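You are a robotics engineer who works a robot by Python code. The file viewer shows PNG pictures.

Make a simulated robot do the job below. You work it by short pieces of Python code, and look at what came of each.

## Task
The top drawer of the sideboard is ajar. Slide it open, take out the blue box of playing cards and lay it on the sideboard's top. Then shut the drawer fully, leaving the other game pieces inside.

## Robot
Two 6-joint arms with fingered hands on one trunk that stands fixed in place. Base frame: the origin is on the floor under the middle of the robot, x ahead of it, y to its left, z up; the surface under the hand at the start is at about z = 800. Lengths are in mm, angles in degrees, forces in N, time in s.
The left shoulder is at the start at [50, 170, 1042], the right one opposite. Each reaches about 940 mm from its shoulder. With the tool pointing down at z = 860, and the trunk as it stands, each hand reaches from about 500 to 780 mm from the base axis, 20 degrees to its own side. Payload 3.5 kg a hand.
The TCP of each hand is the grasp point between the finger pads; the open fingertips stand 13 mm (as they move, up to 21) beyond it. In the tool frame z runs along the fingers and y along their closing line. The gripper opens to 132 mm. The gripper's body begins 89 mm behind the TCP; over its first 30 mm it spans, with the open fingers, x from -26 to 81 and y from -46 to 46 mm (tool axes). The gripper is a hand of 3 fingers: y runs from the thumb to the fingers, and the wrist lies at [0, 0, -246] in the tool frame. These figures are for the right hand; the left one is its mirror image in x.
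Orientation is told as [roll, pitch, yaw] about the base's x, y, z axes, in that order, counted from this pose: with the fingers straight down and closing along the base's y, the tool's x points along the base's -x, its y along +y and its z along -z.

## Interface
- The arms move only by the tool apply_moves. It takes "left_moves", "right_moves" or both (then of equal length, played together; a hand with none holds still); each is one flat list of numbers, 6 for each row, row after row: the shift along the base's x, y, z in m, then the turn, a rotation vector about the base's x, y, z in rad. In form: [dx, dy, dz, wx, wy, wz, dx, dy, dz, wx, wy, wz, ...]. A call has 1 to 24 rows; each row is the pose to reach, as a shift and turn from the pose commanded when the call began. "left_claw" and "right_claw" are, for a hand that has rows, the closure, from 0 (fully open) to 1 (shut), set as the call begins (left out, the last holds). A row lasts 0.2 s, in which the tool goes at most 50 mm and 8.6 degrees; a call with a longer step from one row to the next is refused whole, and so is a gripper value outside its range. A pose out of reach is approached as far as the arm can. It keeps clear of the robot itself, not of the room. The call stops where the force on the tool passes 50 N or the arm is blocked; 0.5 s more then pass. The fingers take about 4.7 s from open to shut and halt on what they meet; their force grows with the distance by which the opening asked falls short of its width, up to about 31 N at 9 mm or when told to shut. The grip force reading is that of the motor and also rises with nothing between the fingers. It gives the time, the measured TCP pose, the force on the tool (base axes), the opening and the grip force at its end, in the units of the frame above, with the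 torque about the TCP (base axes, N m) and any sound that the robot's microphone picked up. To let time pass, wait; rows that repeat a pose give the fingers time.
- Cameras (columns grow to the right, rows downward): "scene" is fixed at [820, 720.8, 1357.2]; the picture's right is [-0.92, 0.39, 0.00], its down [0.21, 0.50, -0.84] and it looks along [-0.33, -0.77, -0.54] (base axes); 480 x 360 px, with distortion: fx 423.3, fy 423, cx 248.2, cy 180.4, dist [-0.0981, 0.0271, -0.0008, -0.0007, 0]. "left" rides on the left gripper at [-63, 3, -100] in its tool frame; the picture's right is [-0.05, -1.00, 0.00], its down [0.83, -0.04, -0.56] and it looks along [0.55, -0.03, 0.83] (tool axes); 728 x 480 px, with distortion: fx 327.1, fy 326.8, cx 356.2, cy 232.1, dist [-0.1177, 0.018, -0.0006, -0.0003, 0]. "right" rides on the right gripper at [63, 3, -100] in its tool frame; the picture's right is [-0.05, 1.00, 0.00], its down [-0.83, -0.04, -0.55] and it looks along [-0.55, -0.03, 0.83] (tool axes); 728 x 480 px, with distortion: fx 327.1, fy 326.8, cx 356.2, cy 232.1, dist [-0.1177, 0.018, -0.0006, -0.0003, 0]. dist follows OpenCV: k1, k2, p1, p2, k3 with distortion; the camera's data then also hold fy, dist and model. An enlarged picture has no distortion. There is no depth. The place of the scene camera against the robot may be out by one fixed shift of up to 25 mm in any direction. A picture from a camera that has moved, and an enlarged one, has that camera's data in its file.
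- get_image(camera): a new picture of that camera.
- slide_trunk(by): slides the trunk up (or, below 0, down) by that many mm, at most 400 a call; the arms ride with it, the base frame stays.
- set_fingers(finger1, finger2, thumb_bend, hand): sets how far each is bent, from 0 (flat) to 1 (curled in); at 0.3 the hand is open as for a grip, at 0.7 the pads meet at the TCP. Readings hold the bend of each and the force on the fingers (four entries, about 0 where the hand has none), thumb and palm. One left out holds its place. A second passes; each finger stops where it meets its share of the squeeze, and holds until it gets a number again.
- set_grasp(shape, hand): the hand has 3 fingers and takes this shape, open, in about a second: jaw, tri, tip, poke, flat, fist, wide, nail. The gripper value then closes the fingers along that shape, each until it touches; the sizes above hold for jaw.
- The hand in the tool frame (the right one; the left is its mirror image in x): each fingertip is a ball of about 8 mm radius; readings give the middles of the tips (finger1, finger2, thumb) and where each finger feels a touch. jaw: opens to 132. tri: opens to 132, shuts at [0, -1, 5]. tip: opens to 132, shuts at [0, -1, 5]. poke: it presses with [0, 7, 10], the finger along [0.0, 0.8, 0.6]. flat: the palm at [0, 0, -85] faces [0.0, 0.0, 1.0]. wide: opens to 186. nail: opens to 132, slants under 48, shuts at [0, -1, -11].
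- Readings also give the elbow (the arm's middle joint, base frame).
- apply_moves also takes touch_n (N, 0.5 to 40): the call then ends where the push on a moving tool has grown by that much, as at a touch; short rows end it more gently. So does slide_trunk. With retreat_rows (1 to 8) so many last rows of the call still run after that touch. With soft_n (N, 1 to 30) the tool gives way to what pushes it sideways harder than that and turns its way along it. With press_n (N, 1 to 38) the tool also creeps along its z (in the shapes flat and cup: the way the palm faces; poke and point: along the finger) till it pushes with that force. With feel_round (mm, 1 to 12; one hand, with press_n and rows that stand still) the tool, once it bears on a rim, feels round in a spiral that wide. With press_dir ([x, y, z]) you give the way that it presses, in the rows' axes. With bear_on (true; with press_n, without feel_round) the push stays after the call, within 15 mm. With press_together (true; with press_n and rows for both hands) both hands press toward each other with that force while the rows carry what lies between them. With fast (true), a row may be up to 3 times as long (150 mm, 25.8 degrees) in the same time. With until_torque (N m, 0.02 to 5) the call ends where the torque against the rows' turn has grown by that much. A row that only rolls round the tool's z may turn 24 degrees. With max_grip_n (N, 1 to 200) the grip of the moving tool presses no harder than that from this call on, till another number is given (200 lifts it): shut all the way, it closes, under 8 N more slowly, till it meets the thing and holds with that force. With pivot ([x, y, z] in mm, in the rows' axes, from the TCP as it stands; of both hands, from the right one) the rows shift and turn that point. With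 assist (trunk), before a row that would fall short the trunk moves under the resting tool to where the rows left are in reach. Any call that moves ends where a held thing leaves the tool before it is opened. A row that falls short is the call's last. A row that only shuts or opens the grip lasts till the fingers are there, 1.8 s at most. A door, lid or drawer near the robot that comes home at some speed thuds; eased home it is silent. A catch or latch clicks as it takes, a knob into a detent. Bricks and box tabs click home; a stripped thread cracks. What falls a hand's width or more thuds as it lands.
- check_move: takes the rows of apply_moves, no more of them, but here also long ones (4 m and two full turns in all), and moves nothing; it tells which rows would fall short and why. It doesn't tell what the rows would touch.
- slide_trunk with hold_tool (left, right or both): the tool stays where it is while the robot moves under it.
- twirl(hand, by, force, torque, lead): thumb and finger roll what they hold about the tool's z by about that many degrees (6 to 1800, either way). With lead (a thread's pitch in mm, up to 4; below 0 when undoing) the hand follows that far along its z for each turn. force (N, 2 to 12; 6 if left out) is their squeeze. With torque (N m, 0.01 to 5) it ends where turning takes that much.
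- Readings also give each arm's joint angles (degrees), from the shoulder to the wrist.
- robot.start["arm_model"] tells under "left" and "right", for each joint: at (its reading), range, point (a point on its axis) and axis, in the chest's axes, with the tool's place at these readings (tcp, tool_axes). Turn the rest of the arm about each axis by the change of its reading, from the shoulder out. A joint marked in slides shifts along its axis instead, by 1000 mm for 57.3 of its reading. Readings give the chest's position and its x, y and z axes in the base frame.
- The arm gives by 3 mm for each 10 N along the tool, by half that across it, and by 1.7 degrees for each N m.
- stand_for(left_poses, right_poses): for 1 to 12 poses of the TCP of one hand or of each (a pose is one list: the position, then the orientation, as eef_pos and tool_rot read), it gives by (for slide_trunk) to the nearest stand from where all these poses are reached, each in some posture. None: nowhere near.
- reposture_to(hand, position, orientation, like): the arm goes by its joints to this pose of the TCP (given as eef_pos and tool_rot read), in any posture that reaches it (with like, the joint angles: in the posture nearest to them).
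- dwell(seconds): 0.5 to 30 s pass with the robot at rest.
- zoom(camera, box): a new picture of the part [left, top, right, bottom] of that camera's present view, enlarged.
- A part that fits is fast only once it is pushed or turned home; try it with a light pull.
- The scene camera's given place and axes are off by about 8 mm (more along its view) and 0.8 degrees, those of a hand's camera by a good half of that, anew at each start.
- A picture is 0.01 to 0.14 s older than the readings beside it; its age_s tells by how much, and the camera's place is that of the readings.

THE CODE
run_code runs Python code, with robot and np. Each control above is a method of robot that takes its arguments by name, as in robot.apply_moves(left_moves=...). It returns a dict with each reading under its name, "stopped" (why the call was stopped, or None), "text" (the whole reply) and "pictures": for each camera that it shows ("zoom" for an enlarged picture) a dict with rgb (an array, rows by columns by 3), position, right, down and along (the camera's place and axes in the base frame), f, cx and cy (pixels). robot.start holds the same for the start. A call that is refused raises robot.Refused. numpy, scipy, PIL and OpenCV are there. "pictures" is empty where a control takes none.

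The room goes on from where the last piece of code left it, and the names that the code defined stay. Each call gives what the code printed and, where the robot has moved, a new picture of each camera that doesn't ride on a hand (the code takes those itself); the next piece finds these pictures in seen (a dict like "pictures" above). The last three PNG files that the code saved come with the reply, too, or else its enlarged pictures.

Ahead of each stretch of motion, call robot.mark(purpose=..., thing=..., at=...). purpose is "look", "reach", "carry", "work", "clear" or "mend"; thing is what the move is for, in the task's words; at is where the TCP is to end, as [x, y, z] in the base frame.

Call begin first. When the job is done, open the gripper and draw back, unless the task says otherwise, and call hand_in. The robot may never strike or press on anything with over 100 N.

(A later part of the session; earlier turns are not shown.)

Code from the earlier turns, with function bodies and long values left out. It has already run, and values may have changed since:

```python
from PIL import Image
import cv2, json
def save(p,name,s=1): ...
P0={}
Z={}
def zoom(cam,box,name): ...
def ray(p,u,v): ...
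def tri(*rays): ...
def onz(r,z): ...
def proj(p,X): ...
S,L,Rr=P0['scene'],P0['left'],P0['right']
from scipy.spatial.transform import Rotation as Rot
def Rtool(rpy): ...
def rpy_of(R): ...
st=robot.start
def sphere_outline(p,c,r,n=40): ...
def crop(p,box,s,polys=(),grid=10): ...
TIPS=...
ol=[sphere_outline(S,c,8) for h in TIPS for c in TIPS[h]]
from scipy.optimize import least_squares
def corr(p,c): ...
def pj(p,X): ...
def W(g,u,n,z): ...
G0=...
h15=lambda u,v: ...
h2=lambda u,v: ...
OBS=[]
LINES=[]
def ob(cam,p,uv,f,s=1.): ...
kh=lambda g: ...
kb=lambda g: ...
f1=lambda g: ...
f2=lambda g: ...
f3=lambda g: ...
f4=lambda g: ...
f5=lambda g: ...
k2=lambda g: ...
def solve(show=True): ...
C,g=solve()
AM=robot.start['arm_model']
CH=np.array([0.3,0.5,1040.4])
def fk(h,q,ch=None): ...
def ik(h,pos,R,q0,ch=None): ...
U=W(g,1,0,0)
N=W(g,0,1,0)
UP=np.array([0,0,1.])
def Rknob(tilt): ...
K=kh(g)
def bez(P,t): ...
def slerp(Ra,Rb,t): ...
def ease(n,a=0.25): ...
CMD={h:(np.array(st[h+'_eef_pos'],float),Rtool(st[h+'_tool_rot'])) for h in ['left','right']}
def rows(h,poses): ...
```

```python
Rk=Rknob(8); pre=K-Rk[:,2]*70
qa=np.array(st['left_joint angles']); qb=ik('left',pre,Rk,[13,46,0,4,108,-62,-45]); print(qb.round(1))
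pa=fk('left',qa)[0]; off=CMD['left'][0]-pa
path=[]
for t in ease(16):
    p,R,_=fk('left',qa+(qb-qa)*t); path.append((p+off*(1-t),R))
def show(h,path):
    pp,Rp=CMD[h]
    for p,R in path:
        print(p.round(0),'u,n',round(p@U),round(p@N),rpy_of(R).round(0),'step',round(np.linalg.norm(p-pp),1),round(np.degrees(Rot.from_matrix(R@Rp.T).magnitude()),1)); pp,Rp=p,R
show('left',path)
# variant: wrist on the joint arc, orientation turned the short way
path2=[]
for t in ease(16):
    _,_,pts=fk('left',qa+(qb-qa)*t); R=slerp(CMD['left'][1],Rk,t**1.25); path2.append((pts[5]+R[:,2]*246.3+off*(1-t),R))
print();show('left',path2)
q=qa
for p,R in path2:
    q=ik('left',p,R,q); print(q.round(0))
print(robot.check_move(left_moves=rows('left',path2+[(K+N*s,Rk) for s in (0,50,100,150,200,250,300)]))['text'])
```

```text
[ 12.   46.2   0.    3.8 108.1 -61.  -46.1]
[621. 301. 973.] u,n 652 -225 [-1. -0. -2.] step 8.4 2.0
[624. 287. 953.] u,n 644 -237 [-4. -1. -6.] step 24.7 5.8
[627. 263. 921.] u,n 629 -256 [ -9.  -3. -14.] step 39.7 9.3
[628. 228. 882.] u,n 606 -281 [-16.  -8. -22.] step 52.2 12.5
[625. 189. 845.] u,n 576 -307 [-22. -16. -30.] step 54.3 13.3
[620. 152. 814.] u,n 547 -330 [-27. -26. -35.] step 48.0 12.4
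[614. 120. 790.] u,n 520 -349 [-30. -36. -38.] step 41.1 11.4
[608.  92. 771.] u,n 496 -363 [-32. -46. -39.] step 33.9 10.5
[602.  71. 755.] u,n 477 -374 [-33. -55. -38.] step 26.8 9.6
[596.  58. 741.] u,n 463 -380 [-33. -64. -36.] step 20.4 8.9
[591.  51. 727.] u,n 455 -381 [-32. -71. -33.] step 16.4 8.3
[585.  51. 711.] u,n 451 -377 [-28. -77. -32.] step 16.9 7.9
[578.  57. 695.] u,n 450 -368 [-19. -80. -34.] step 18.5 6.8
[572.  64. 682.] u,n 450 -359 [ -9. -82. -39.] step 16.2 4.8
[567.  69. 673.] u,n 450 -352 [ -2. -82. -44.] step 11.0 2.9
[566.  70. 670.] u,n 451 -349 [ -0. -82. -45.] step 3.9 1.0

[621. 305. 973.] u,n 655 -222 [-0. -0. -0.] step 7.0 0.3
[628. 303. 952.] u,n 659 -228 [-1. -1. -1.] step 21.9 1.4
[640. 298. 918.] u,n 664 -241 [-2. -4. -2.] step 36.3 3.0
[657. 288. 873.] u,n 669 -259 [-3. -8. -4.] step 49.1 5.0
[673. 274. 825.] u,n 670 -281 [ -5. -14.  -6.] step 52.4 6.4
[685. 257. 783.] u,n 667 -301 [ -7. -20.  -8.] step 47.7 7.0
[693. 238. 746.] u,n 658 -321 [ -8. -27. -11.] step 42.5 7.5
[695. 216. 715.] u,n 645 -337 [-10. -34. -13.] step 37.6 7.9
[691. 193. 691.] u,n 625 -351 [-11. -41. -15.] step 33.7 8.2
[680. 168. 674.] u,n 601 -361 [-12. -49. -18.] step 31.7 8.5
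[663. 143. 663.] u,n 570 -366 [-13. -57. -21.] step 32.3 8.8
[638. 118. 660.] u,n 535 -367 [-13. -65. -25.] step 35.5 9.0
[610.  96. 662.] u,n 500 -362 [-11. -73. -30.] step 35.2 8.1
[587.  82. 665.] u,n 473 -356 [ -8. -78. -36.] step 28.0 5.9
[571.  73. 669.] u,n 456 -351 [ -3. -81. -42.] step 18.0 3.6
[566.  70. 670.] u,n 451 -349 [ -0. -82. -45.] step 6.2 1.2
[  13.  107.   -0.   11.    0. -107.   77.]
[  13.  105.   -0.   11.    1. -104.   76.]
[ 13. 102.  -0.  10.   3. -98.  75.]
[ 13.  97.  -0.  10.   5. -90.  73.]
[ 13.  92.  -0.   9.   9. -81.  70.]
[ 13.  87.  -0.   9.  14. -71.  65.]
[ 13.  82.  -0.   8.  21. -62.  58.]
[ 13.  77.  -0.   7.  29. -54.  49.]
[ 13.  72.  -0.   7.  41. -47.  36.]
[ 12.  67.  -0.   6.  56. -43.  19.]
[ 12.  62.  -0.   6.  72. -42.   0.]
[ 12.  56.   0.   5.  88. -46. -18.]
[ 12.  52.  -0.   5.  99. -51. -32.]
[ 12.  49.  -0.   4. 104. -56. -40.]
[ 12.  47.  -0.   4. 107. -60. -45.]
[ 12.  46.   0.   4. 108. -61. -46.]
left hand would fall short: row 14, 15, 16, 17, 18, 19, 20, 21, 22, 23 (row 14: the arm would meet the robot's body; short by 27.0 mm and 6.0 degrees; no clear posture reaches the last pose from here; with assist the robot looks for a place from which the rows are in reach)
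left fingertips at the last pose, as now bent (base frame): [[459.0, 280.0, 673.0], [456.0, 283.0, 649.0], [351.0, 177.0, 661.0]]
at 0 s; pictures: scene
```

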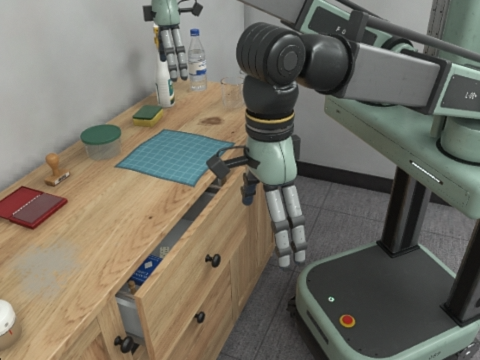

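```python
def pose6(p,R): return [float(x) for x in list(p)+list(rpy_of(R))]
for tilt in (0,8,15,25):
    Rk=Rknob(tilt)
    lp=[pose6(K+N*s,Rk) for s in (-70,0,70,140,200,260)]
    print(tilt,robot.stand_for(left_poses=lp)['text'],[ik('left',K+N*s,Rk,qb)[[1,3]].round(0).tolist() for s in (-70,0,70,140,200,260)])
    print(robot.stand_for(left_poses=lp,right_poses=[[600,55,590,0,0,-45],[600,55,860,0,0,-45],[710,-95,860,0,0,-45],[710,-95,812,0,0,-45]])['text'])
Sc=corr(S,C['scene'])
for nm,uv in [('glass',(468,207)),('cloth4',(470,288)),('sponge',(305,252)),('bottle',(396,175)),('spray',(333,208)),('tub',(208,305)),('stamp',(115,362)),('pad',(134,402)),('pad2',(67,457)),('stain',(90,540))]:
    X=onz(ray(Sc,*h2(*uv)),800); print(nm,X,round(X@U),round(X@N))
```

```text
code9:5: UserWarning: Gimbal lock detected. Setting third angle to zero since it is not possible to uniquely determine all angles.
  lp=[pose6(K+N*s,Rk) for s in (-70,0,70,140,200,260)]
0 by: None [[49.0, 9.0], [46.0, 7.0], [43.0, 6.0], [40.0, 4.0], [38.0, 4.0], [38.0, 4.0]]
by: None
8 by: None [[52.0, 8.0], [49.0, 6.0], [45.0, 4.0], [43.0, 3.0], [41.0, 2.0], [40.0, 2.0]]
by: None
15 by: None [[55.0, 7.0], [51.0, 5.0], [48.0, 3.0], [45.0, 2.0], [44.0, 1.0], [43.0, 1.0]]
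by: None
25 by: None [[59.0, 7.0], [56.0, 4.0], [53.0, 2.0], [50.0, 0.0], [48.0, -0.0], [47.0, -1.0]]
by: None
glass [ 349.6 -532.3  800. ] -128 -624
cloth4 [ 453.3 -258.7  800. ] 139 -503
sponge [ 641.9 -472.1  800. ] 122 -787
bottle [ 415.9 -731.   800. ] -221 -811
spray [ 561.  -625.1  800. ] -44 -839
tub [ 801.6 -361.4  800. ] 313 -822
stamp [ 928.8 -259.6  800. ] 475 -839
pad [ 910.8 -158.9  800. ] 533 -755
pad2 [984.7 -81.3 800. ] 640 -752
stain [963.4  60.9 800. ] 726 -637
at 0 s; pictures: scene
```

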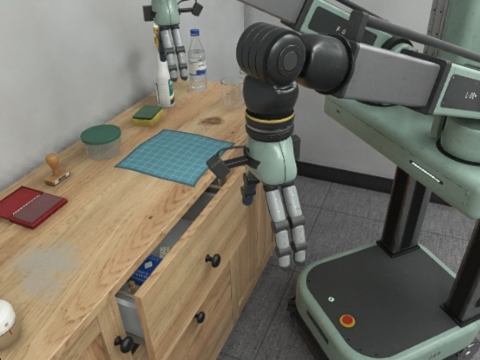

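```python
import warnings; warnings.filterwarnings('ignore')
def Rkn(al,ph,sgn=1):
    a,f=np.radians([al,ph]); e=U*np.cos(f)+UP*np.sin(f)
    z=-(N*np.cos(a)+e*np.sin(a)); y=sgn*(U*np.sin(f)-UP*np.cos(f)); return np.stack([np.cross(y,z),y,z],1)
SS=(-70,0,70,140,200,270)
for al in (15,20,25,30,40):
  for ph in (0,25,45,60):
    Rk=Rkn(al,ph)
    lp=[pose6(K+N*s,Rk) for s in SS]
    r=robot.stand_for(left_poses=lp); by=r.get('by')
    print(al,ph,r['text'], [ik('left',K+N*s,Rk,qb,CH+UP*(by or 0))[[0,1,3,4,5,6]].round(0).astype(int).tolist() for s in (-70,140,270)])
```

```text
15 0 by: None [[2, 52, 12, 108, -68, 49], [25, 45, 7, 93, -87, 45], [45, 43, 6, 79, -101, 42]]
15 25 by: None [[1, 54, 10, 103, -62, 28], [25, 47, 5, 90, -81, 23], [46, 45, 5, 75, -95, 19]]
15 45 by: None [[0, 55, 9, 102, -56, 11], [25, 47, 4, 89, -76, 4], [46, 45, 3, 75, -91, 0]]
15 60 by: None [[-1, 55, 9, 102, -51, -4], [24, 47, 3, 89, -71, -10], [46, 45, 2, 75, -87, -15]]
20 0 by: None [[3, 53, 12, 104, -72, 51], [26, 47, 8, 90, -91, 47], [44, 45, 7, 76, -104, 43]]
20 25 by: None [[2, 56, 11, 97, -65, 32], [25, 49, 6, 85, -83, 26], [44, 47, 5, 72, -97, 21]]
20 45 by: None [[1, 57, 10, 94, -58, 16], [24, 50, 4, 83, -76, 8], [44, 48, 3, 70, -91, 3]]
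20 60 by: None [[-1, 57, 9, 93, -51, 3], [23, 50, 3, 84, -71, -6], [44, 48, 2, 71, -85, -12]]
25 0 by: -200.0 [[4, 71, 8, 95, -75, 70], [25, 67, 2, 88, -95, 67], [43, 66, 1, 80, -111, 64]]
25 25 by: -500.0 [[3, 107, 7, 74, -75, 88], [25, 111, 1, 81, -97, 88], [43, 113, 0, 88, -114, 88]]
25 45 by: None [[1, 59, 10, 87, -60, 21], [24, 52, 5, 78, -77, 12], [43, 50, 3, 66, -91, 5]]
25 60 by: None [[0, 59, 9, 85, -52, 10], [23, 52, 3, 78, -70, -1], [43, 50, 2, 66, -85, -8]]
30 0 by: -200.0 [[4, 72, 9, 93, -80, 72], [25, 68, 3, 86, -99, 68], [42, 67, 2, 79, -115, 64]]
30 25 by: -200.0 [[3, 77, 8, 81, -74, 57], [25, 73, 2, 76, -93, 50], [42, 72, 0, 70, -109, 44]]
30 45 by: -100.0 [[2, 70, 8, 76, -64, 36], [23, 65, 2, 71, -82, 25], [42, 63, 1, 63, -96, 17]]
30 60 by: -500.0 [[0, 114, 8, 54, -77, 69], [22, 120, 2, 64, -97, 64], [42, 122, 0, 74, -114, 60]]
40 0 by: None [[4, 57, 16, 90, -90, 57], [24, 52, 11, 78, -105, 50], [39, 50, 10, 66, -116, 45]]
40 25 by: -200.0 [[4, 79, 10, 75, -83, 61], [23, 76, 4, 71, -101, 53], [39, 75, 2, 65, -115, 46]]
40 45 by: -100.0 [[1, 73, 9, 66, -71, 43], [22, 69, 3, 62, -87, 31], [39, 68, 1, 55, -100, 21]]
40 60 by: None [[-1, 66, 10, 64, -58, 27], [20, 59, 3, 61, -72, 12], [38, 57, 2, 54, -84, 1]]
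at 0 s; pictures: scene
```

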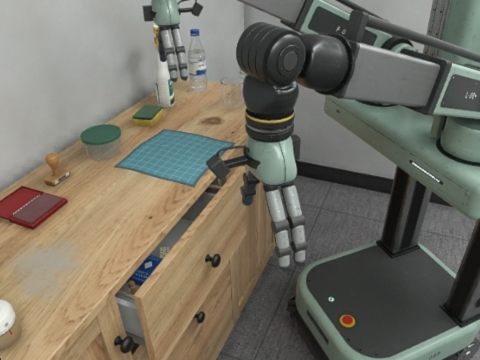

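```python
def ok(h,q):
    p,R,_=fk(h,q); r=robot.stand_for(**{h+'_poses':[pose6(p,R)]}); return r.get('by') is not None and abs(r['by'])<1
for h,yaws in [('left',(0,12,25,35,42,48)),('right',(-35,-25,-15,0))]:
  for yaw in yaws:
    out=[]
    for sl in (1,5):
        lo,hi=38,80
        if not ok(h,[yaw,hi,0,sl,70 if h=='left' else 0,-85,20]): out.append(None);continue
        for _ in range(6):
            m=(lo+hi)/2
            if ok(h,[yaw,m,0,sl,70 if h=='left' else 0,-85,20]): hi=m
            else: lo=m
        out.append(round(hi,1))
    print(h,yaw,out)
```

```text
left 0 [49.8, 49.8]
left 12 [52.4, 52.4]
left 25 [56.4, 56.4]
left 35 [59.7, 59.7]
left 42 [61.0, 61.0]
left 48 [61.6, 61.6]
right -35 [59.7, 59.7]
right -25 [56.4, 56.4]
right -15 [53.1, 53.1]
right 0 [49.8, 49.8]
at 0 s; pictures: scene
```

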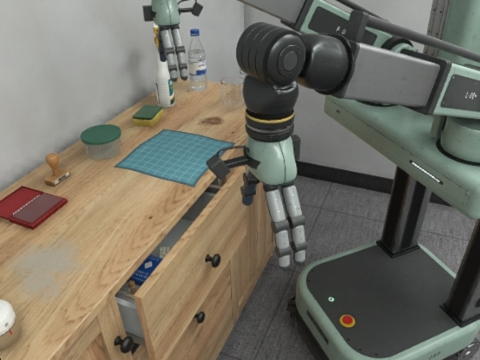

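```python
for al,ph,by in [(30,45,-110),(30,40,-120),(28,35,-130),(26,30,-140),(27,30,-140),(25,25,-155)]:
    Rk=Rkn(al,ph)
    print(al,ph,by,[ik('left',K+N*s-Rk[:,2]*4,Rk,qb,CH+UP*by)[[0,1,3,4,5,6]].round(1).tolist() for s in (-70,200,250,300)])
for by in (-110,-140):
  for u,n,z in [(463,-354,585),(463,-354,870),(440,-560,870),(440,-560,812)]:
    print(by,u,n,z,ik('right',W(g,u,n,z),Rtool([0,0,-45]),st['right_joint angles'],CH+UP*by).round(1))
```

```text
30 45 -110 [[1.9, 70.8, 7.7, 75.6, -64.6, 37.0], [32.0, 65.1, 0.8, 67.4, -89.4, 22.6], [39.3, 64.7, 0.4, 64.2, -95.2, 19.5], [46.8, 64.6, 0.3, 60.5, -101.1, 16.3]]
30 40 -120 [[2.4, 71.2, 8.0, 77.0, -67.1, 40.9], [32.3, 65.7, 1.1, 68.3, -92.1, 27.5], [39.4, 65.3, 0.7, 65.1, -97.9, 24.5], [46.7, 65.2, 0.6, 61.5, -103.8, 21.4]]
28 35 -130 [[2.8, 70.8, 7.9, 80.5, -67.8, 43.5], [32.9, 65.3, 1.1, 71.0, -93.6, 31.4], [40.0, 64.9, 0.8, 67.7, -99.5, 28.8], [47.4, 64.9, 0.7, 64.0, -105.6, 25.9]]
26 30 -140 [[3.0, 70.4, 7.8, 83.8, -68.2, 46.3], [33.4, 64.9, 1.1, 73.7, -94.7, 35.6], [40.6, 64.5, 0.7, 70.3, -100.8, 33.2], [47.9, 64.5, 0.7, 66.5, -106.9, 30.6]]
27 30 -140 [[3.1, 70.7, 7.9, 82.9, -69.0, 46.9], [33.2, 65.4, 1.2, 73.0, -95.3, 36.0], [40.4, 65.0, 0.9, 69.6, -101.3, 33.5], [47.6, 64.9, 0.8, 65.9, -107.4, 30.9]]
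25 25 -155 [[3.3, 70.9, 7.6, 86.0, -69.1, 50.4], [33.7, 65.5, 1.0, 75.7, -96.2, 40.8], [40.9, 65.2, 0.7, 72.4, -102.4, 38.6], [48.2, 65.2, 0.6, 68.7, -108.6, 36.3]]
-110 463 -354 585 [-25.   80.3  -0.    9.8   0.  -80.3 -20.1]
-110 463 -354 870 [ -24.9  107.6    0.    10.9    0.  -107.7  -20.1]
-110 440 -560 870 [  -7.2  105.6    0.    15.3   -0.  -105.6  -37.8]
-110 440 -560 812 [  -7.2  100.9    0.    14.6   -0.  -100.9  -37.8]
-140 463 -354 585 [-25.   83.2  -0.    9.5   0.  -83.2 -20.1]
-140 463 -354 870 [ -24.9  110.3   -0.    11.5    0.  -110.3  -20.1]
-140 440 -560 870 [  -7.2  108.     0.    15.8   -0.  -108.   -37.8]
-140 440 -560 812 [  -7.2  103.3    0.    14.9   -0.  -103.4  -37.8]
at 0 s; pictures: none, as the robot has not moved
```

```python
Rk=Rkn(28,35); pre=K-Rk[:,2]*75
def upd(r,hands=('left','right')):
    global last,CH
    last=r; CH=np.array(r['chest position'],float)
    for h in hands: CMD[h]=(np.array(r[h+'_eef_pos'],float),Rtool(r[h+'_tool_rot']))
def brief(r,h):
    p=np.array(r[h+'_eef_pos']);F=np.array(r[h+'_contact_force'])
    print('t',r['time_s'],'stopped',r['stopped'],'| u,n',round(p@U,1),round(p@N,1),'| F u,n,z',round(F@U,1),round(F@N,1),F[2])
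    print({k[len(h)+1:]:v for k,v in r.items() if k.startswith(h+'_')})
robot.mark(purpose='reach',thing='knob of the top drawer',at=[float(x) for x in K])
r=robot.slide_trunk(by=-120); upd(r); print(r['text'])
qa=np.array(r['left_joint angles']); qb=ik('left',pre,Rk,[13,66,0,4,78,-80,35]); print(qb.round(1))
p0,Ra=CMD['left']; w0=p0-Ra[:,2]*246.3; w1=pre-Rk[:,2]*246.3
path=[]
for t in ease(15,0.2):
    R=slerp(Ra,Rk,t); path.append((w0+(w1-w0)*t+R[:,2]*246.3,R))
show('left',path)
q=qa
for p,R in path:
    q=ik('left',p,R,q); print(q.round(0))
print(robot.check_move(left_moves=rows('left',path+[(K+N*s-Rk[:,2]*4,Rk) for s in (0,100,200,250,300,100,-70)]))['text'])
```

```text
time_s: 2.2
left_eef_pos: [618.3, 304.2, 860.2]
left_tool_rot: [0.0, 0.1, 0.0]
left_contact_force: [0.5, 0.2, -0.6]
left_torque: [0.02, -0.04, 0.02]
left_grip_width: 131.8
left_grasp_force: 0.1
left_shape: jaw
left_bend: [0.3, 0.3, 0.3]
left_finger forces: [0.1, 0.0, 0.0, 0.0, 0.0, 0.0]
left_fingertips: [[-12.3, 73.6, 5.4], [12.2, 73.7, 5.4], [0.4, -74.2, 4.8]]
left_joint angles: [13.3, 107.4, 0.0, 11.0, 0.0, -107.4, 76.7]
left_elbow: [522.6, 281.4, 1079.0]
right_eef_pos: [621.8, -211.3, 943.9]
right_tool_rot: [0.0, 0.0, 0.0]
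right_contact_force: [0.0, 0.3, -0.1]
right_torque: [0.0, -0.01, 0.02]
right_grip_width: 131.8
right_grasp_force: 0.1
right_shape: jaw
right_bend: [0.3, 0.3, 0.3]
right_finger forces: [0.0, 0.0, 0.0, 0.0, 0.0, 0.1]
right_fingertips: [[12.3, 74.7, 5.1], [-11.4, 73.8, 4.7], [-1.0, -74.9, 3.4]]
right_joint angles: [4.2, 114.9, 0.0, 12.2, 0.0, -115.0, -94.2]
right_elbow: [533.4, -201.8, 1150.2]
trunk travel left (down, up): [-407.0, 303.0]
chest position: [0.6, 0.3, 923.2]
chest axes: [[1.0, 0.0, -0.0003], [0.0, 1.0, -0.0001], [0.0003, 0.0001, 1.0]]
[ 17.1  69.4   0.    4.9  76.7 -80.8  39.4]
[619. 300. 855.] u,n 650 -224 [-1. -0. -0.] step 6.3 1.0
[620. 289. 841.] u,n 643 -233 [-4. -2. -0.] step 18.6 3.1
[621. 269. 818.] u,n 630 -248 [-8. -4. -1.] step 29.7 5.2
[623. 246. 794.] u,n 615 -265 [-14.  -7.  -1.] step 33.6 6.3
[623. 223. 773.] u,n 599 -282 [-19. -10.  -1.] step 31.2 6.3
[623. 202. 754.] u,n 584 -297 [-25. -13.  -1.] step 28.8 6.3
[622. 181. 738.] u,n 568 -311 [-31. -16.   0.] step 26.3 6.3
[620. 161. 724.] u,n 553 -323 [-37. -18.   1.] step 23.9 6.3
[617. 144. 712.] u,n 539 -334 [-43. -21.   2.] step 21.5 6.3
[613. 128. 702.] u,n 524 -342 [-49. -23.   4.] step 19.1 6.3
[608. 114. 695.] u,n 511 -348 [-55. -26.   6.] step 17.0 6.3
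[601. 102. 688.] u,n 498 -352 [-62. -28.   8.] step 15.1 6.3
[594.  94. 684.] u,n 487 -353 [-67. -29.  10.] step 11.4 5.2
[590.  90. 681.] u,n 481 -353 [-71. -30.  11.] step 6.4 3.1
[588.  89. 680.] u,n 479 -352 [-72. -30.  12.] step 2.1 1.0
[  13.  107.   -0.   11.    1. -107.   77.]
[  13.  106.    0.   10.    4. -105.   77.]
[  14.  104.    0.   10.    9. -102.   77.]
[ 14. 101.   0.   9.  15. -97.  77.]
[ 14.  98.   0.   8.  21. -93.  75.]
[ 15.  95.   0.   7.  27. -90.  73.]
[ 15.  92.   0.   6.  34. -86.  70.]
[ 15.  89.   0.   6.  40. -83.  67.]
[ 15.  85.   0.   5.  47. -81.  63.]
[ 16.  82.   0.   5.  53. -79.  58.]
[ 16.  78.   0.   5.  60. -79.  53.]
[ 17.  75.   0.   5.  67. -79.  47.]
[ 17.  72.   0.   5.  72. -80.  43.]
[ 17.  70.   0.   5.  76. -80.  40.]
[ 17.  69.   0.   5.  77. -81.  39.]
every row is in reach
left fingertips at the last pose, as now bent (base frame): [[704.0, 3.0, 606.0], [684.0, -1.0, 594.0], [634.0, -58.0, 722.0]]
at 2 s; pictures: scene
```

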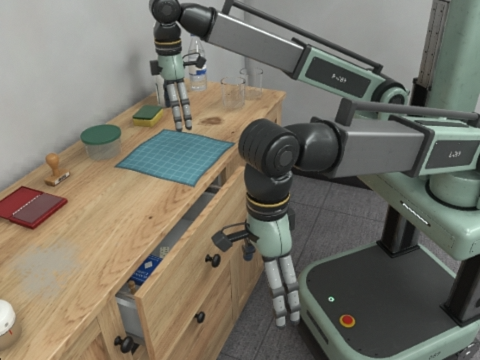

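```python
def pic(cam,name=None,s=1.5):
    p=robot.get_image(camera=cam)['pictures'][cam]
    if name: Z[name]=p; save(p,name+'.png',s)
    return p
pic('left','l1'); Z['r1']=pic('right')
r=robot.apply_moves(left_moves=rows('left',path),left_claw=0.5); upd(r); brief(r,'left')
p=pic('left','l2'); print(pj(corr(p,C['left']),K)*1.5, pj(corr(Z['l1'],C['left']),K)*1.5)
c=pj(corr(p,C['left']),K)
zoom('left',[int(c[0]-120),int(c[1]-80),int(c[0]+120),int(c[1]+80)],'zl3')
```

```text
t 5.6 stopped None | u,n 480.0 -352.1 | F u,n,z 0.0 -0.3 0.2
{'eef_pos': [588.6, 89.2, 679.4], 'tool_rot': [-71.9, -30.5, 12.2], 'contact_force': [0.2, -0.2, 0.2], 'torque': [0.02, -0.01, -0.01], 'grip_width': 66.7, 'grasp_force': 0.0, 'shape': 'jaw', 'bend': [0.5, 0.5, 0.5], 'finger forces': [0.1, 0.0, 0.1, 0.0, 0.1, 0.0], 'fingertips': [[-12.3, 40.6, 6.3], [12.2, 41.0, 6.2], [-0.3, -43.8, 4.5]], 'joint angles': [17.2, 69.3, 0.0, 4.8, 77.0, -80.6, 39.2], 'elbow': [409.9, 281.5, 782.5]}
[512.66700722 218.00041436] [946.90603219 190.43614112]
zl3 (479, 728, 3) {'position': array([607. , 192.1, 735.5]), 'right': array([-0.362 , -0.3936,  0.8451]), 'down': array([-0.9141,  0.3272, -0.2392]), 'along': array([-0.1823, -0.8591, -0.4783]), 'f': 926.4, 'cx': 410.4, 'cy': 499.1, 'age_s': 0.022}
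at 6 s; pictures: scene, l1.png, l2.png, zl3.png
```

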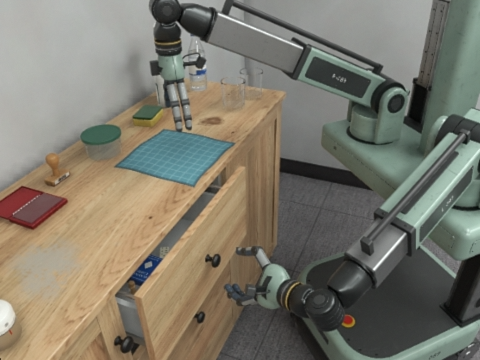

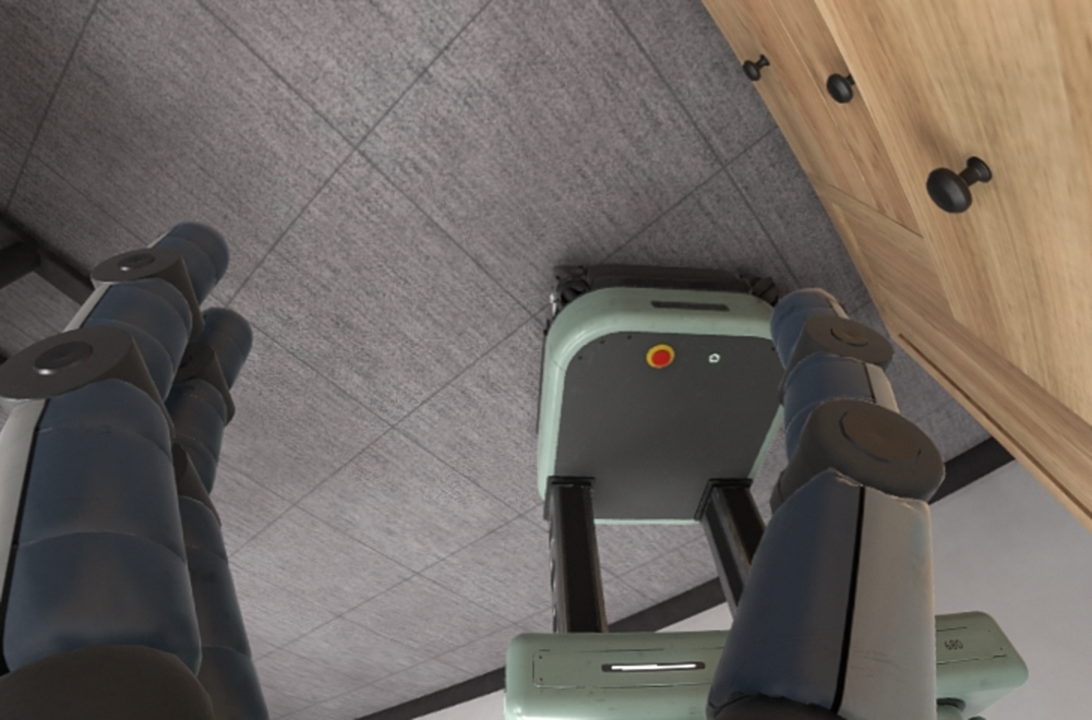

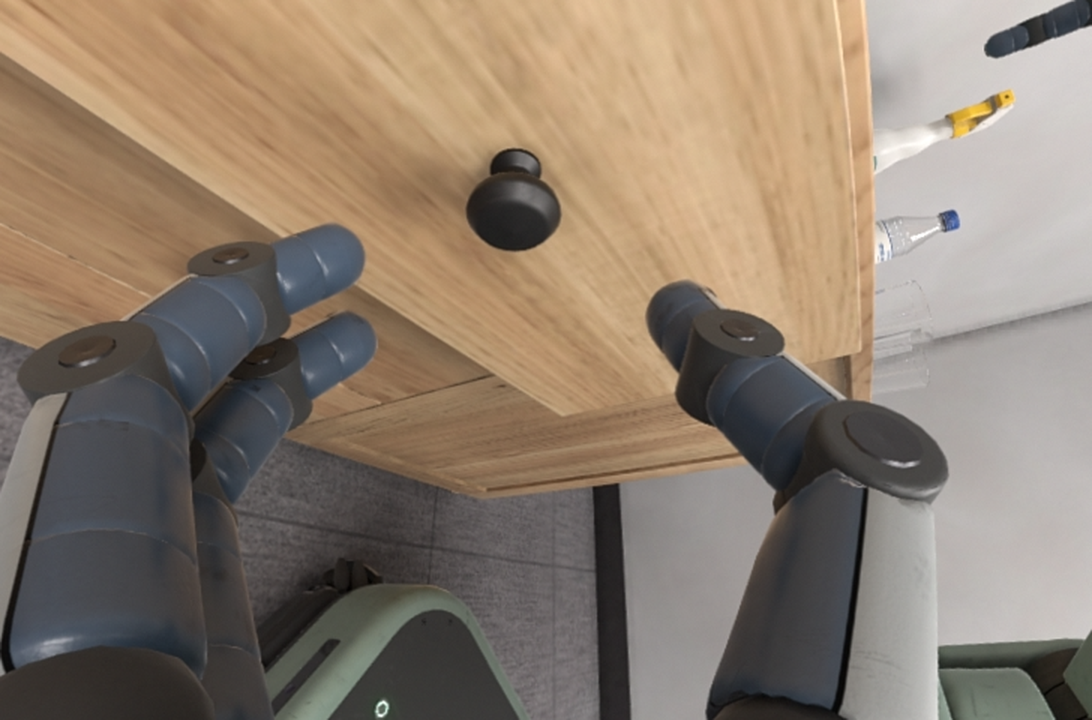

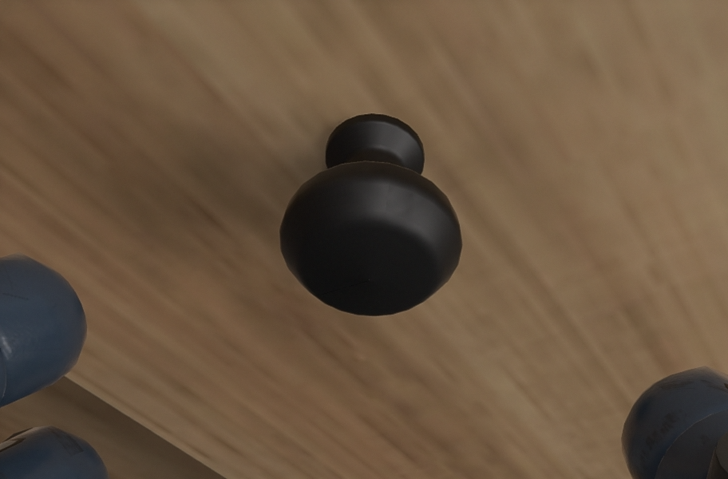

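```python
ob('left',Z['zl3'],(371,237),kh,2);ob('left',Z['zl3'],(375,157),kb,3)
ob('left',Z['l1'],h15(949,190),kh,0.8);ob('left',Z['l1'],h15(978,170),kb,1)
ob('left',Z['l2'],h15(562,416),f5,1);ob('left',Z['l2'],h15(861,352),f3,1)
T2=CMD['left'][0]+np.array(last['left_fingertips'])@CMD['left'][1].T
for T,uv in zip(T2,[(332,256),(347,340),(678,312)]): ob('left',Z['l2'],h15(*uv),(lambda g,T=T:T),2.5)
T3=CMD['right'][0]+np.array(last['right_fingertips'])@CMD['right'][1].T
ob('left',Z['l2'],h15(996,46),(lambda g,T=T3[2]:T),1.5)
C,g=solve(); U=W(g,1,0,0);N=W(g,0,1,0);K=kh(g); print(K)
p=corr(Z['zl3'],C['left']); d=(K-p['position'])@p['along']; print('head dia',182/p['f']*d,'flange',99/p['f']*((kb(g)-p['position'])@p['along']))
print('knob in tool',(K-CMD['left'][0])@CMD['left'][1], N@CMD['left'][1])
p=corr(Z['l2'],C['left'])
Image.fromarray(crop(p,[180,80,520,280],3,[sphere_outline(p,c,8) for c in T2]+[sphere_outline(p,K,17)])).save('o.png')
Image.fromarray(crop(Z['zl1'],[140,270,270,390],6)).save('o2.png')
```

```text
{'scene': array([ 0.03,  1.02, -7.18, -0.23, -0.42,  0.59]), 'left': array([6.43, 3.16, 3.79, 0.06, 0.58, 0.39]), 'right': array([ 0.21, -1.58, -8.68, -0.05,  0.08,  0.34])}
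{'th': (44.9, 0.2), 'uc': (451.7, 1.5), 'hw': (243.8, 1.1), 'nf': (-443.5, 1.3), 'tf': (16.9, 0.6), 'zf': (777.6, 0.8), 'zk': (661.5, 0.8), 'lk': (23.4, 0.6), 'ne': (-492.1, 1.4), 'zt': (800.5, 1.1), 'c1x': (622.6, 1.0), 'c1y': (-94.4, 1.2), 'c2x': (787.2, 2.4), 'c2y': (-270.5, 1.8), 'c3x': (616.7, 1.6), 'c3y': (-434.5, 2.3), 'kx': (743.9, 1.2), 'ky': (-19.3, 1.3), 'd1x': (716.5, 1.2), 'd1y': (-162.1, 8.1), 'd2x': (694.3, 1.2), 'd2y': (-156.3, 8.0), 'dz': (586.2, 7.9), 'nk2': (-480.0, 2.2), 'zk2': (427.2, 3.2), 'b1x': (754.1, 1.3), 'b1y': (-89.5, 5.7), 'b2x': (752.1, 1.3), 'b2y': (-107.6, 5.9), 'bz': (596.5, 6.3), 'zb': (546.3, 1.7)}
[ 0.   0.1 -0.5 -0.4 -0.7  1.   1.6  0.8  0.8  0.1  1.5  1.   0.1 -0.4
 -1.7 -0.1  0.2  0.9  0.1  0.5 -1.8  0.5 -0.6 -0.   0.2  0.2 -0.6 -0.1
  0.1 -0.2  0.2 -0.3 -0.   0.2  0.1  0.1  0.4  0.4 -0.4  0.2  0.  -0.
  0.1 -0.5 -0.2  0.6 -0.3 -0.2 -0.1 -0.1  0.1  0.8  0.1 -0.  -0.1 -0.3
 -0.3  0.1  0.4 -0.2  0.   0.   0.2 -0.1  0.2  0.4  1.1 -0.1 -0.5  0.1
  0.  -1.5  0.5 -0.1 -0.7  0.1 -0.2  0.   0.   0.2 -0.1  0.   0.2 -0.2
  0.1  0.   0.1  0.2 -0.2 -0.  -0.1  0.8 -0.1  0.1 -0.2 -0.3  0.4  0.1
  0.2 -0.   0.1  0.2  0.2  0.2  0.4 -0.  -0.4 -0.6 -0.  -0.1 -0.5  0.4
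  0.3 -0.2 -0.5 -0.8 -0.1 -1.   1.   0.3  1.5  0.3  0.   0.   0.  -0.1
  0.3 -0.6  0.1 -0.2 -0.1  0.2 -0. ]
[616.51459925  21.72356483 661.53849248]
head dia 34.61726318911769 flange 19.978047300818268
knob in tool [-2.15708608 -1.41073008 75.1311149 ] [ 4.66070026e-01  3.51441249e-04 -8.84747765e-01]
at 6 s; pictures: o.png, o2.png
```

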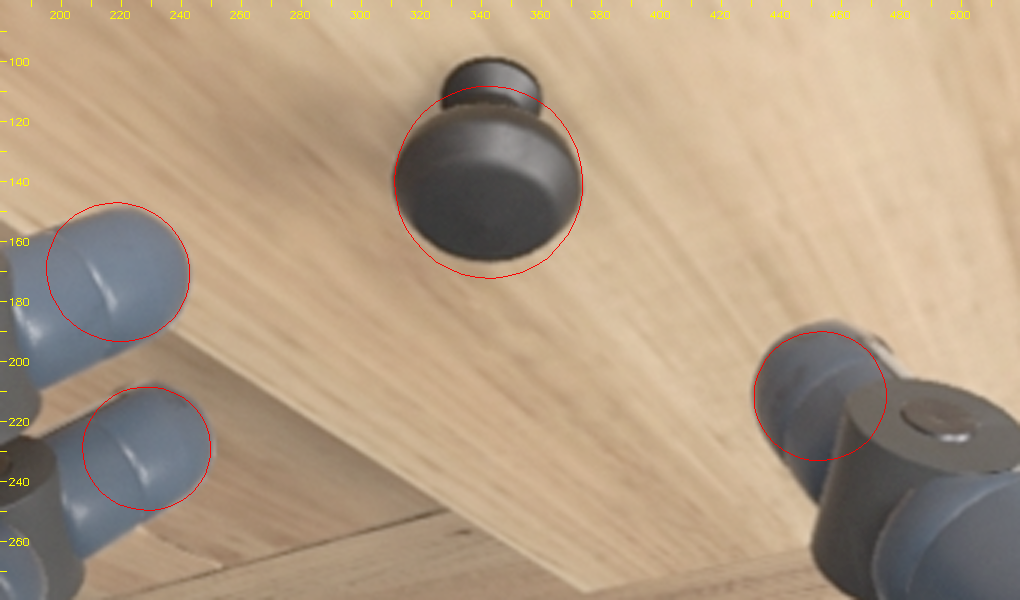

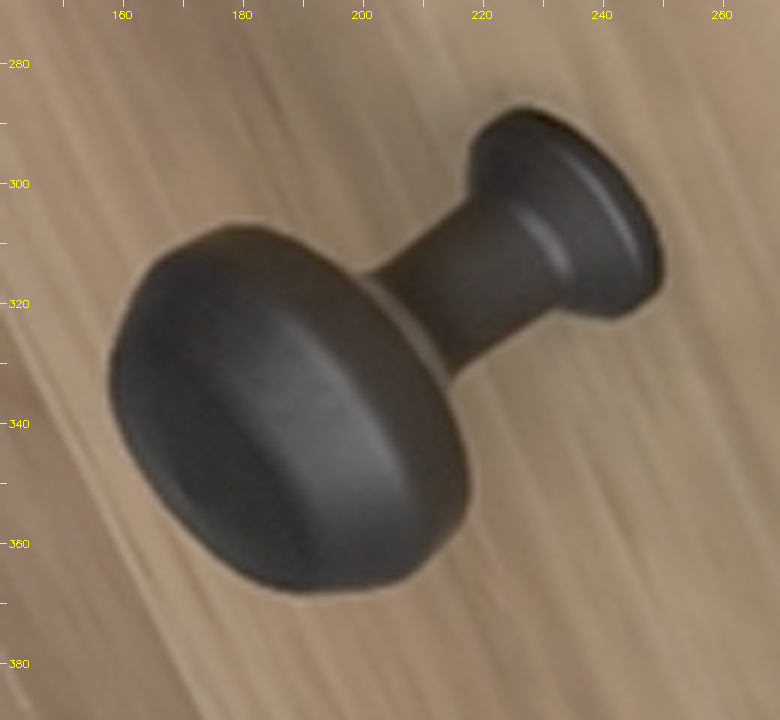

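```python
Rk=Rkn(28,35)
Gk=K-N*5.5-Rk[:,2]*6.3+Rk[:,1]*1.0
p0,Ra=CMD['left']
path=[(p0+(Gk-p0)*t,slerp(Ra,Rk,t)) for t in ease(7,0.4)]
robot.mark(purpose='reach',thing='knob of the top drawer',at=[float(x) for x in Gk])
r=robot.apply_moves(left_moves=rows('left',path),left_claw=0.58); upd(r); brief(r,'left'); print(Gk)
pic('left','l3')
if r['stopped'] is None and np.linalg.norm(r['left_contact_force'])<3:
    r=robot.apply_moves(left_moves=[0]*6,left_claw=1,max_grip_n=22); upd(r); brief(r,'left')
    pic('left','l4')
```

```text
t 8.1 stopped None | u,n 454.6 -420.4 | F u,n,z 0.4 0.2 -0.5
{'eef_pos': [618.8, 23.6, 664.3], 'tool_rot': [-72.0, -30.5, 11.9], 'contact_force': [0.1, 0.4, -0.5], 'torque': [-0.02, 0.01, 0.0], 'grip_width': 55.0, 'grasp_force': 0.1, 'shape': 'jaw', 'bend': [0.53, 0.53, 0.53], 'finger forces': [0.0, 0.0, 0.1, 0.0, 0.0, 0.0], 'fingertips': [[-11.6, 36.3, 4.4], [12.5, 36.3, 4.7], [-0.3, -36.1, 3.4]], 'joint angles': [8.8, 68.3, 0.0, 6.1, 79.7, -73.1, 39.8], 'elbow': [442.7, 229.5, 767.2]}
[618.59113511  23.88460125 662.41579073]
t 11.1 stopped None | u,n 455.6 -422.8 | F u,n,z 3.0 -5.4 1.2
{'eef_pos': [621.2, 22.6, 663.2], 'tool_rot': [-72.1, -30.7, 11.7], 'contact_force': [6.0, -1.7, 1.2], 'mean force': [1.59, -0.19, -0.06], 'torque': [0.0, -0.06, -0.14], 'grip_width': 22.7, 'grasp_force': 21.9, 'shape': 'jaw', 'bend': [0.69, 0.62, 0.61], 'finger forces': [12.2, 10.8, 0.0, 0.0, 18.2, 0.0], 'fingertips': [[-12.7, 9.8, 4.6], [12.1, 22.1, 5.5], [-0.1, -21.8, 2.8]], 'touch': [[-8.2, 12.1, -1.5], [10.8, 16.8, 5.2], [1.0, -15.7, 2.9]], 'joint angles': [8.7, 68.4, 0.0, 6.2, 79.8, -73.2, 39.7], 'elbow': [442.5, 229.9, 764.0]}
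at 11 s; pictures: scene, l3.png, l4.png
```

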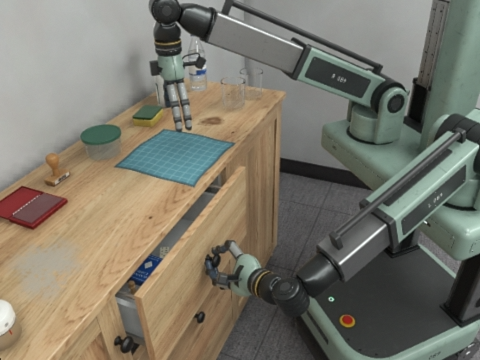

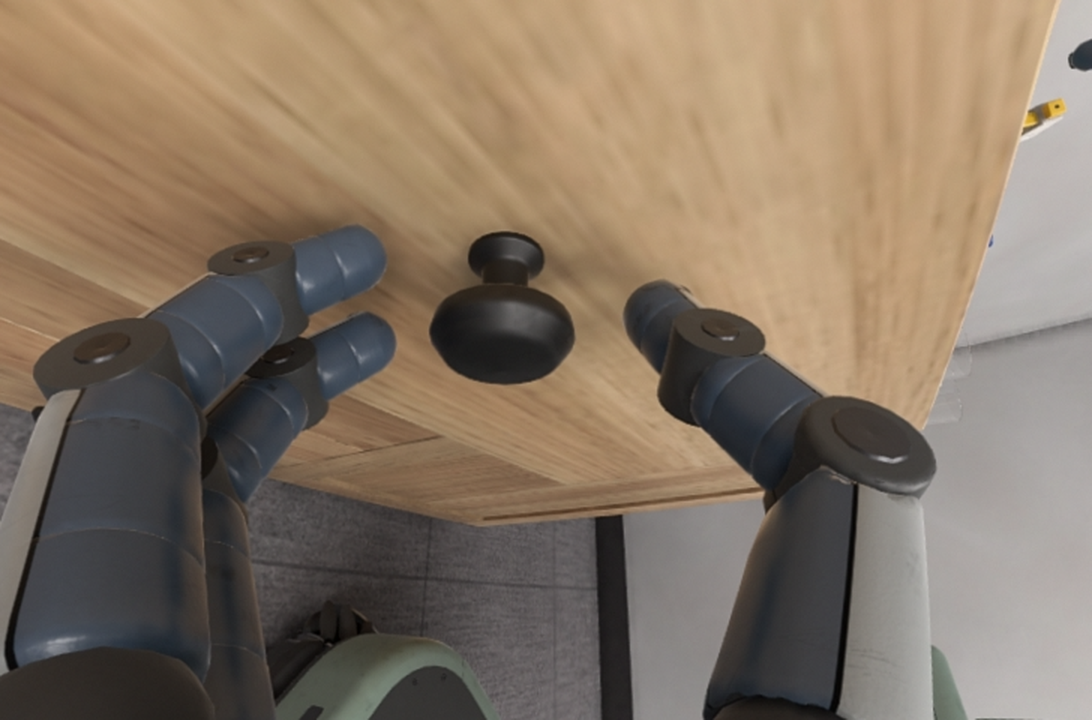

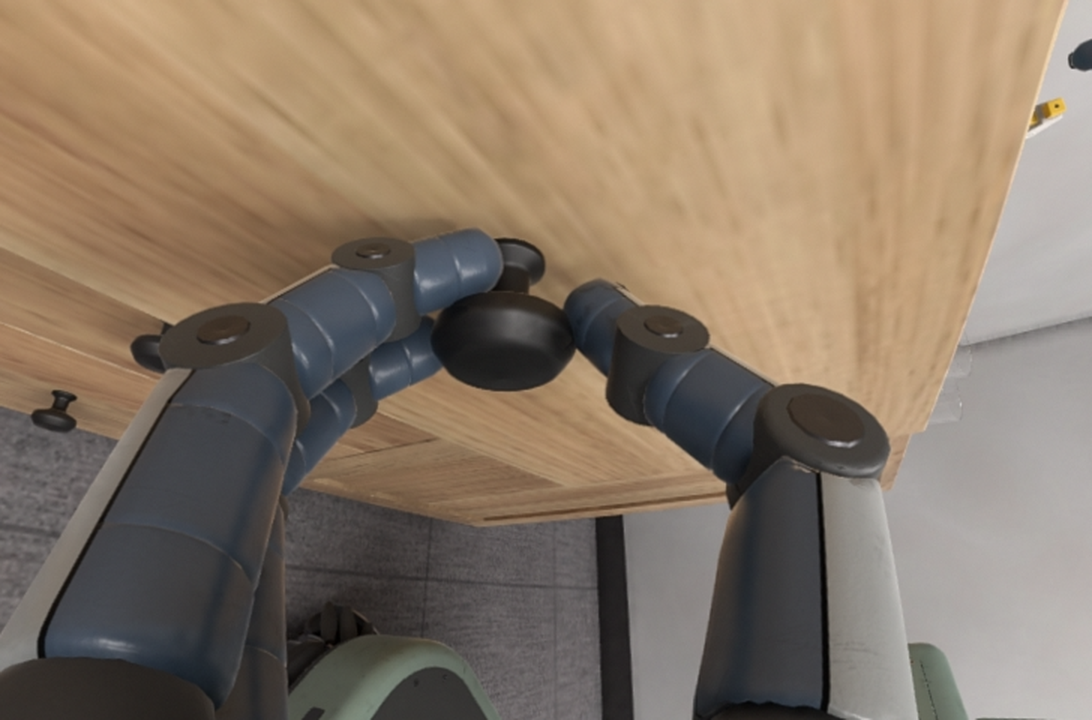

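```python
p0,Ra=CMD['left']; PK0=p0.copy()
path=[(p0+N*200*t,Ra) for t in ease(20,0.15)]
robot.mark(purpose='work',thing='top drawer',at=[float(x) for x in path[-1][0]])
r=robot.apply_moves(left_moves=rows('left',path),soft_n=10,touch_n=14); upd(r); brief(r,'left'); print(r['text'][:300])
pic('left','l5'); pic('right','r2')
zoom('scene',[130,190,330,340],'zs4')
```

```text
t 19.8 stopped None | u,n 454.7 -224.5 | F u,n,z 3.1 -13.2 0.3
{'eef_pos': [480.4, 162.3, 663.8], 'tool_rot': [-72.2, -30.7, 11.7], 'contact_force': [11.5, -7.2, 0.3], 'torque': [-0.04, -0.04, -0.11], 'grip_width': 22.4, 'grasp_force': 21.2, 'shape': 'jaw', 'bend': [0.69, 0.62, 0.61], 'finger forces': [15.0, 10.3, 0.1, 0.0, 17.9, 0.0], 'fingertips': [[-11.9, 10.0, 5.8], [12.1, 22.1, 5.5], [-0.1, -21.8, 2.8]], 'touch': [[-8.3, 12.6, -1.6], [11.1, 17.5, 5.0], [0.3, -15.9, 2.7]], 'joint angles': [31.8, 64.3, 0.0, 1.7, 71.6, -92.7, 30.5], 'elbow': [316.9, 337.3, 775.7]}
time_s: 19.8
left_eef_pos: [480.4, 162.3, 663.8]
left_tool_rot: [-72.2, -30.7, 11.7]
left_contact_force: [11.5, -7.2, 0.3]
left_torque: [-0.04, -0.04, -0.11]
left_grip_width: 22.4
left_grasp_force: 21.2
left_shape: jaw
left_bend: [0.69, 0.62, 0.61]
left_finger forces: [15.0, 10.3, 0.1, 0.0, 17.9, 0.
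zs4 (358, 480, 3) {'position': array([ 820. ,  720.8, 1357.2]), 'right': array([-0.9208,  0.39  ,  0.    ]), 'down': array([ 0.2113,  0.499 , -0.8405]), 'along': array([-0.3278, -0.7739, -0.5419]), 'f': 987.4, 'cx': 283.4, 'cy': -22.6, 'age_s': 0.069}
at 20 s; pictures: scene, l5.png, r2.png, zs4.png
```

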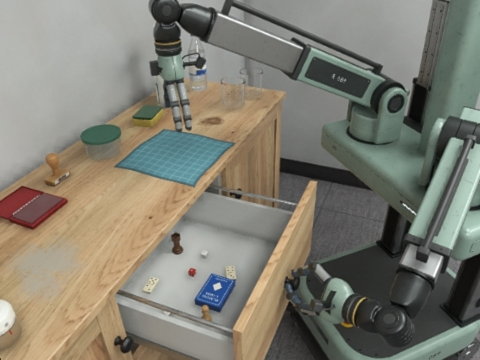

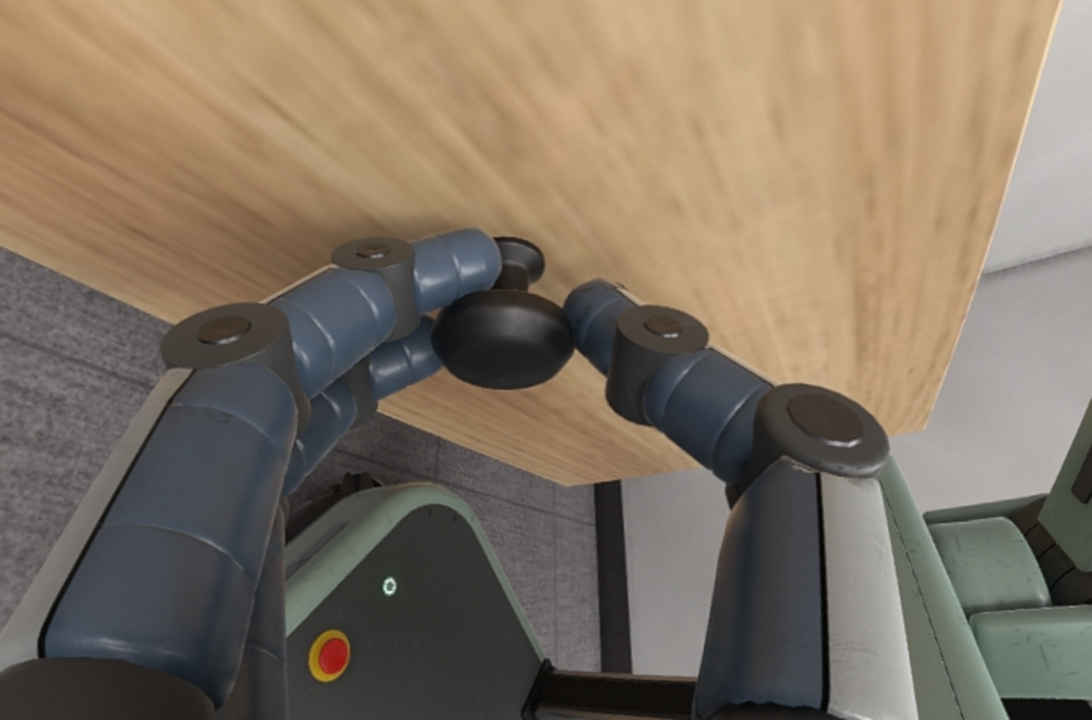

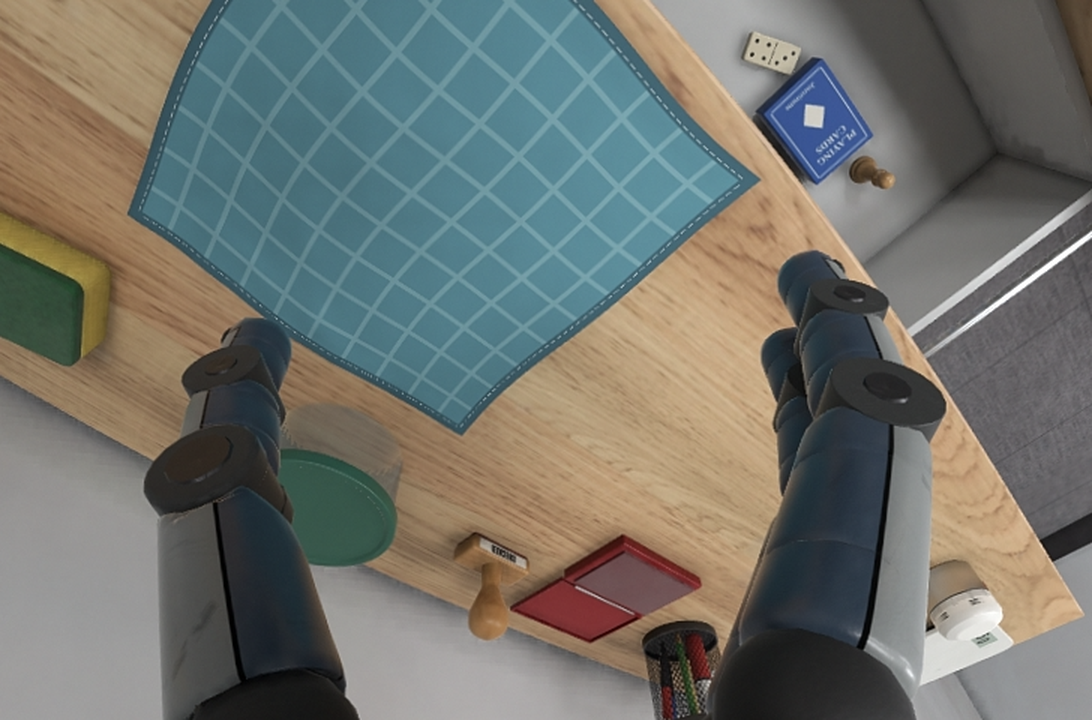

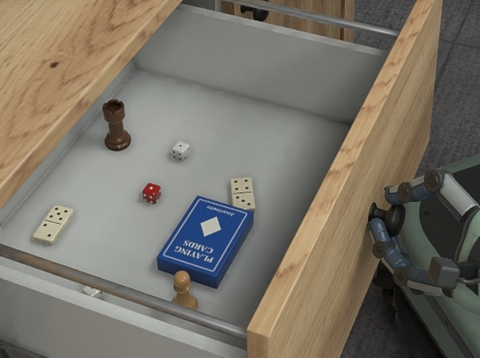

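```python
p=zoom('scene',[170,255,260,323],'zs5'); Image.fromarray(crop(p,[0,0,480,358],2,grid=20)).save('zs5.png')
p=zoom('right',[480,10,620,135],'zr2'); Image.fromarray(crop(p,[100,0,628,479],2,grid=20)).save('zr2.png')
p=zoom('scene',[110,170,330,340],'zs6'); Image.fromarray(crop(p,[0,0,480,358],2,grid=20)).save('zs6.png')
```

```text
zs5 (358, 480, 3) {'position': array([ 820. ,  720.8, 1357.2]), 'right': array([-0.9208,  0.39  ,  0.    ]), 'down': array([ 0.2113,  0.499 , -0.8405]), 'along': array([-0.3278, -0.7739, -0.5419]), 'f': 2169.6, 'cx': 412.5, 'cy': -384.3, 'age_s': 0.069}
zr2 (479, 728, 3) {'position': array([ 559.2, -209.6, 1043.7]), 'right': array([0.0512, 0.9987, 0.0012]), 'down': array([ 0.8317, -0.0434,  0.5535]), 'along': array([ 0.5528, -0.0274, -0.8329]), 'f': 999.9, 'cx': -297.0, 'cy': 784.3, 'age_s': 0.02}
zs6 (358, 480, 3) {'position': array([ 820. ,  720.8, 1357.2]), 'right': array([-0.9208,  0.39  ,  0.    ]), 'down': array([ 0.2113,  0.499 , -0.8405]), 'along': array([-0.3278, -0.7739, -0.5419]), 'f': 870.9, 'cx': 299.7, 'cy': 21.5, 'age_s': 0.069}
at 20 s; pictures: zs5.png, zr2.png, zs6.png
```

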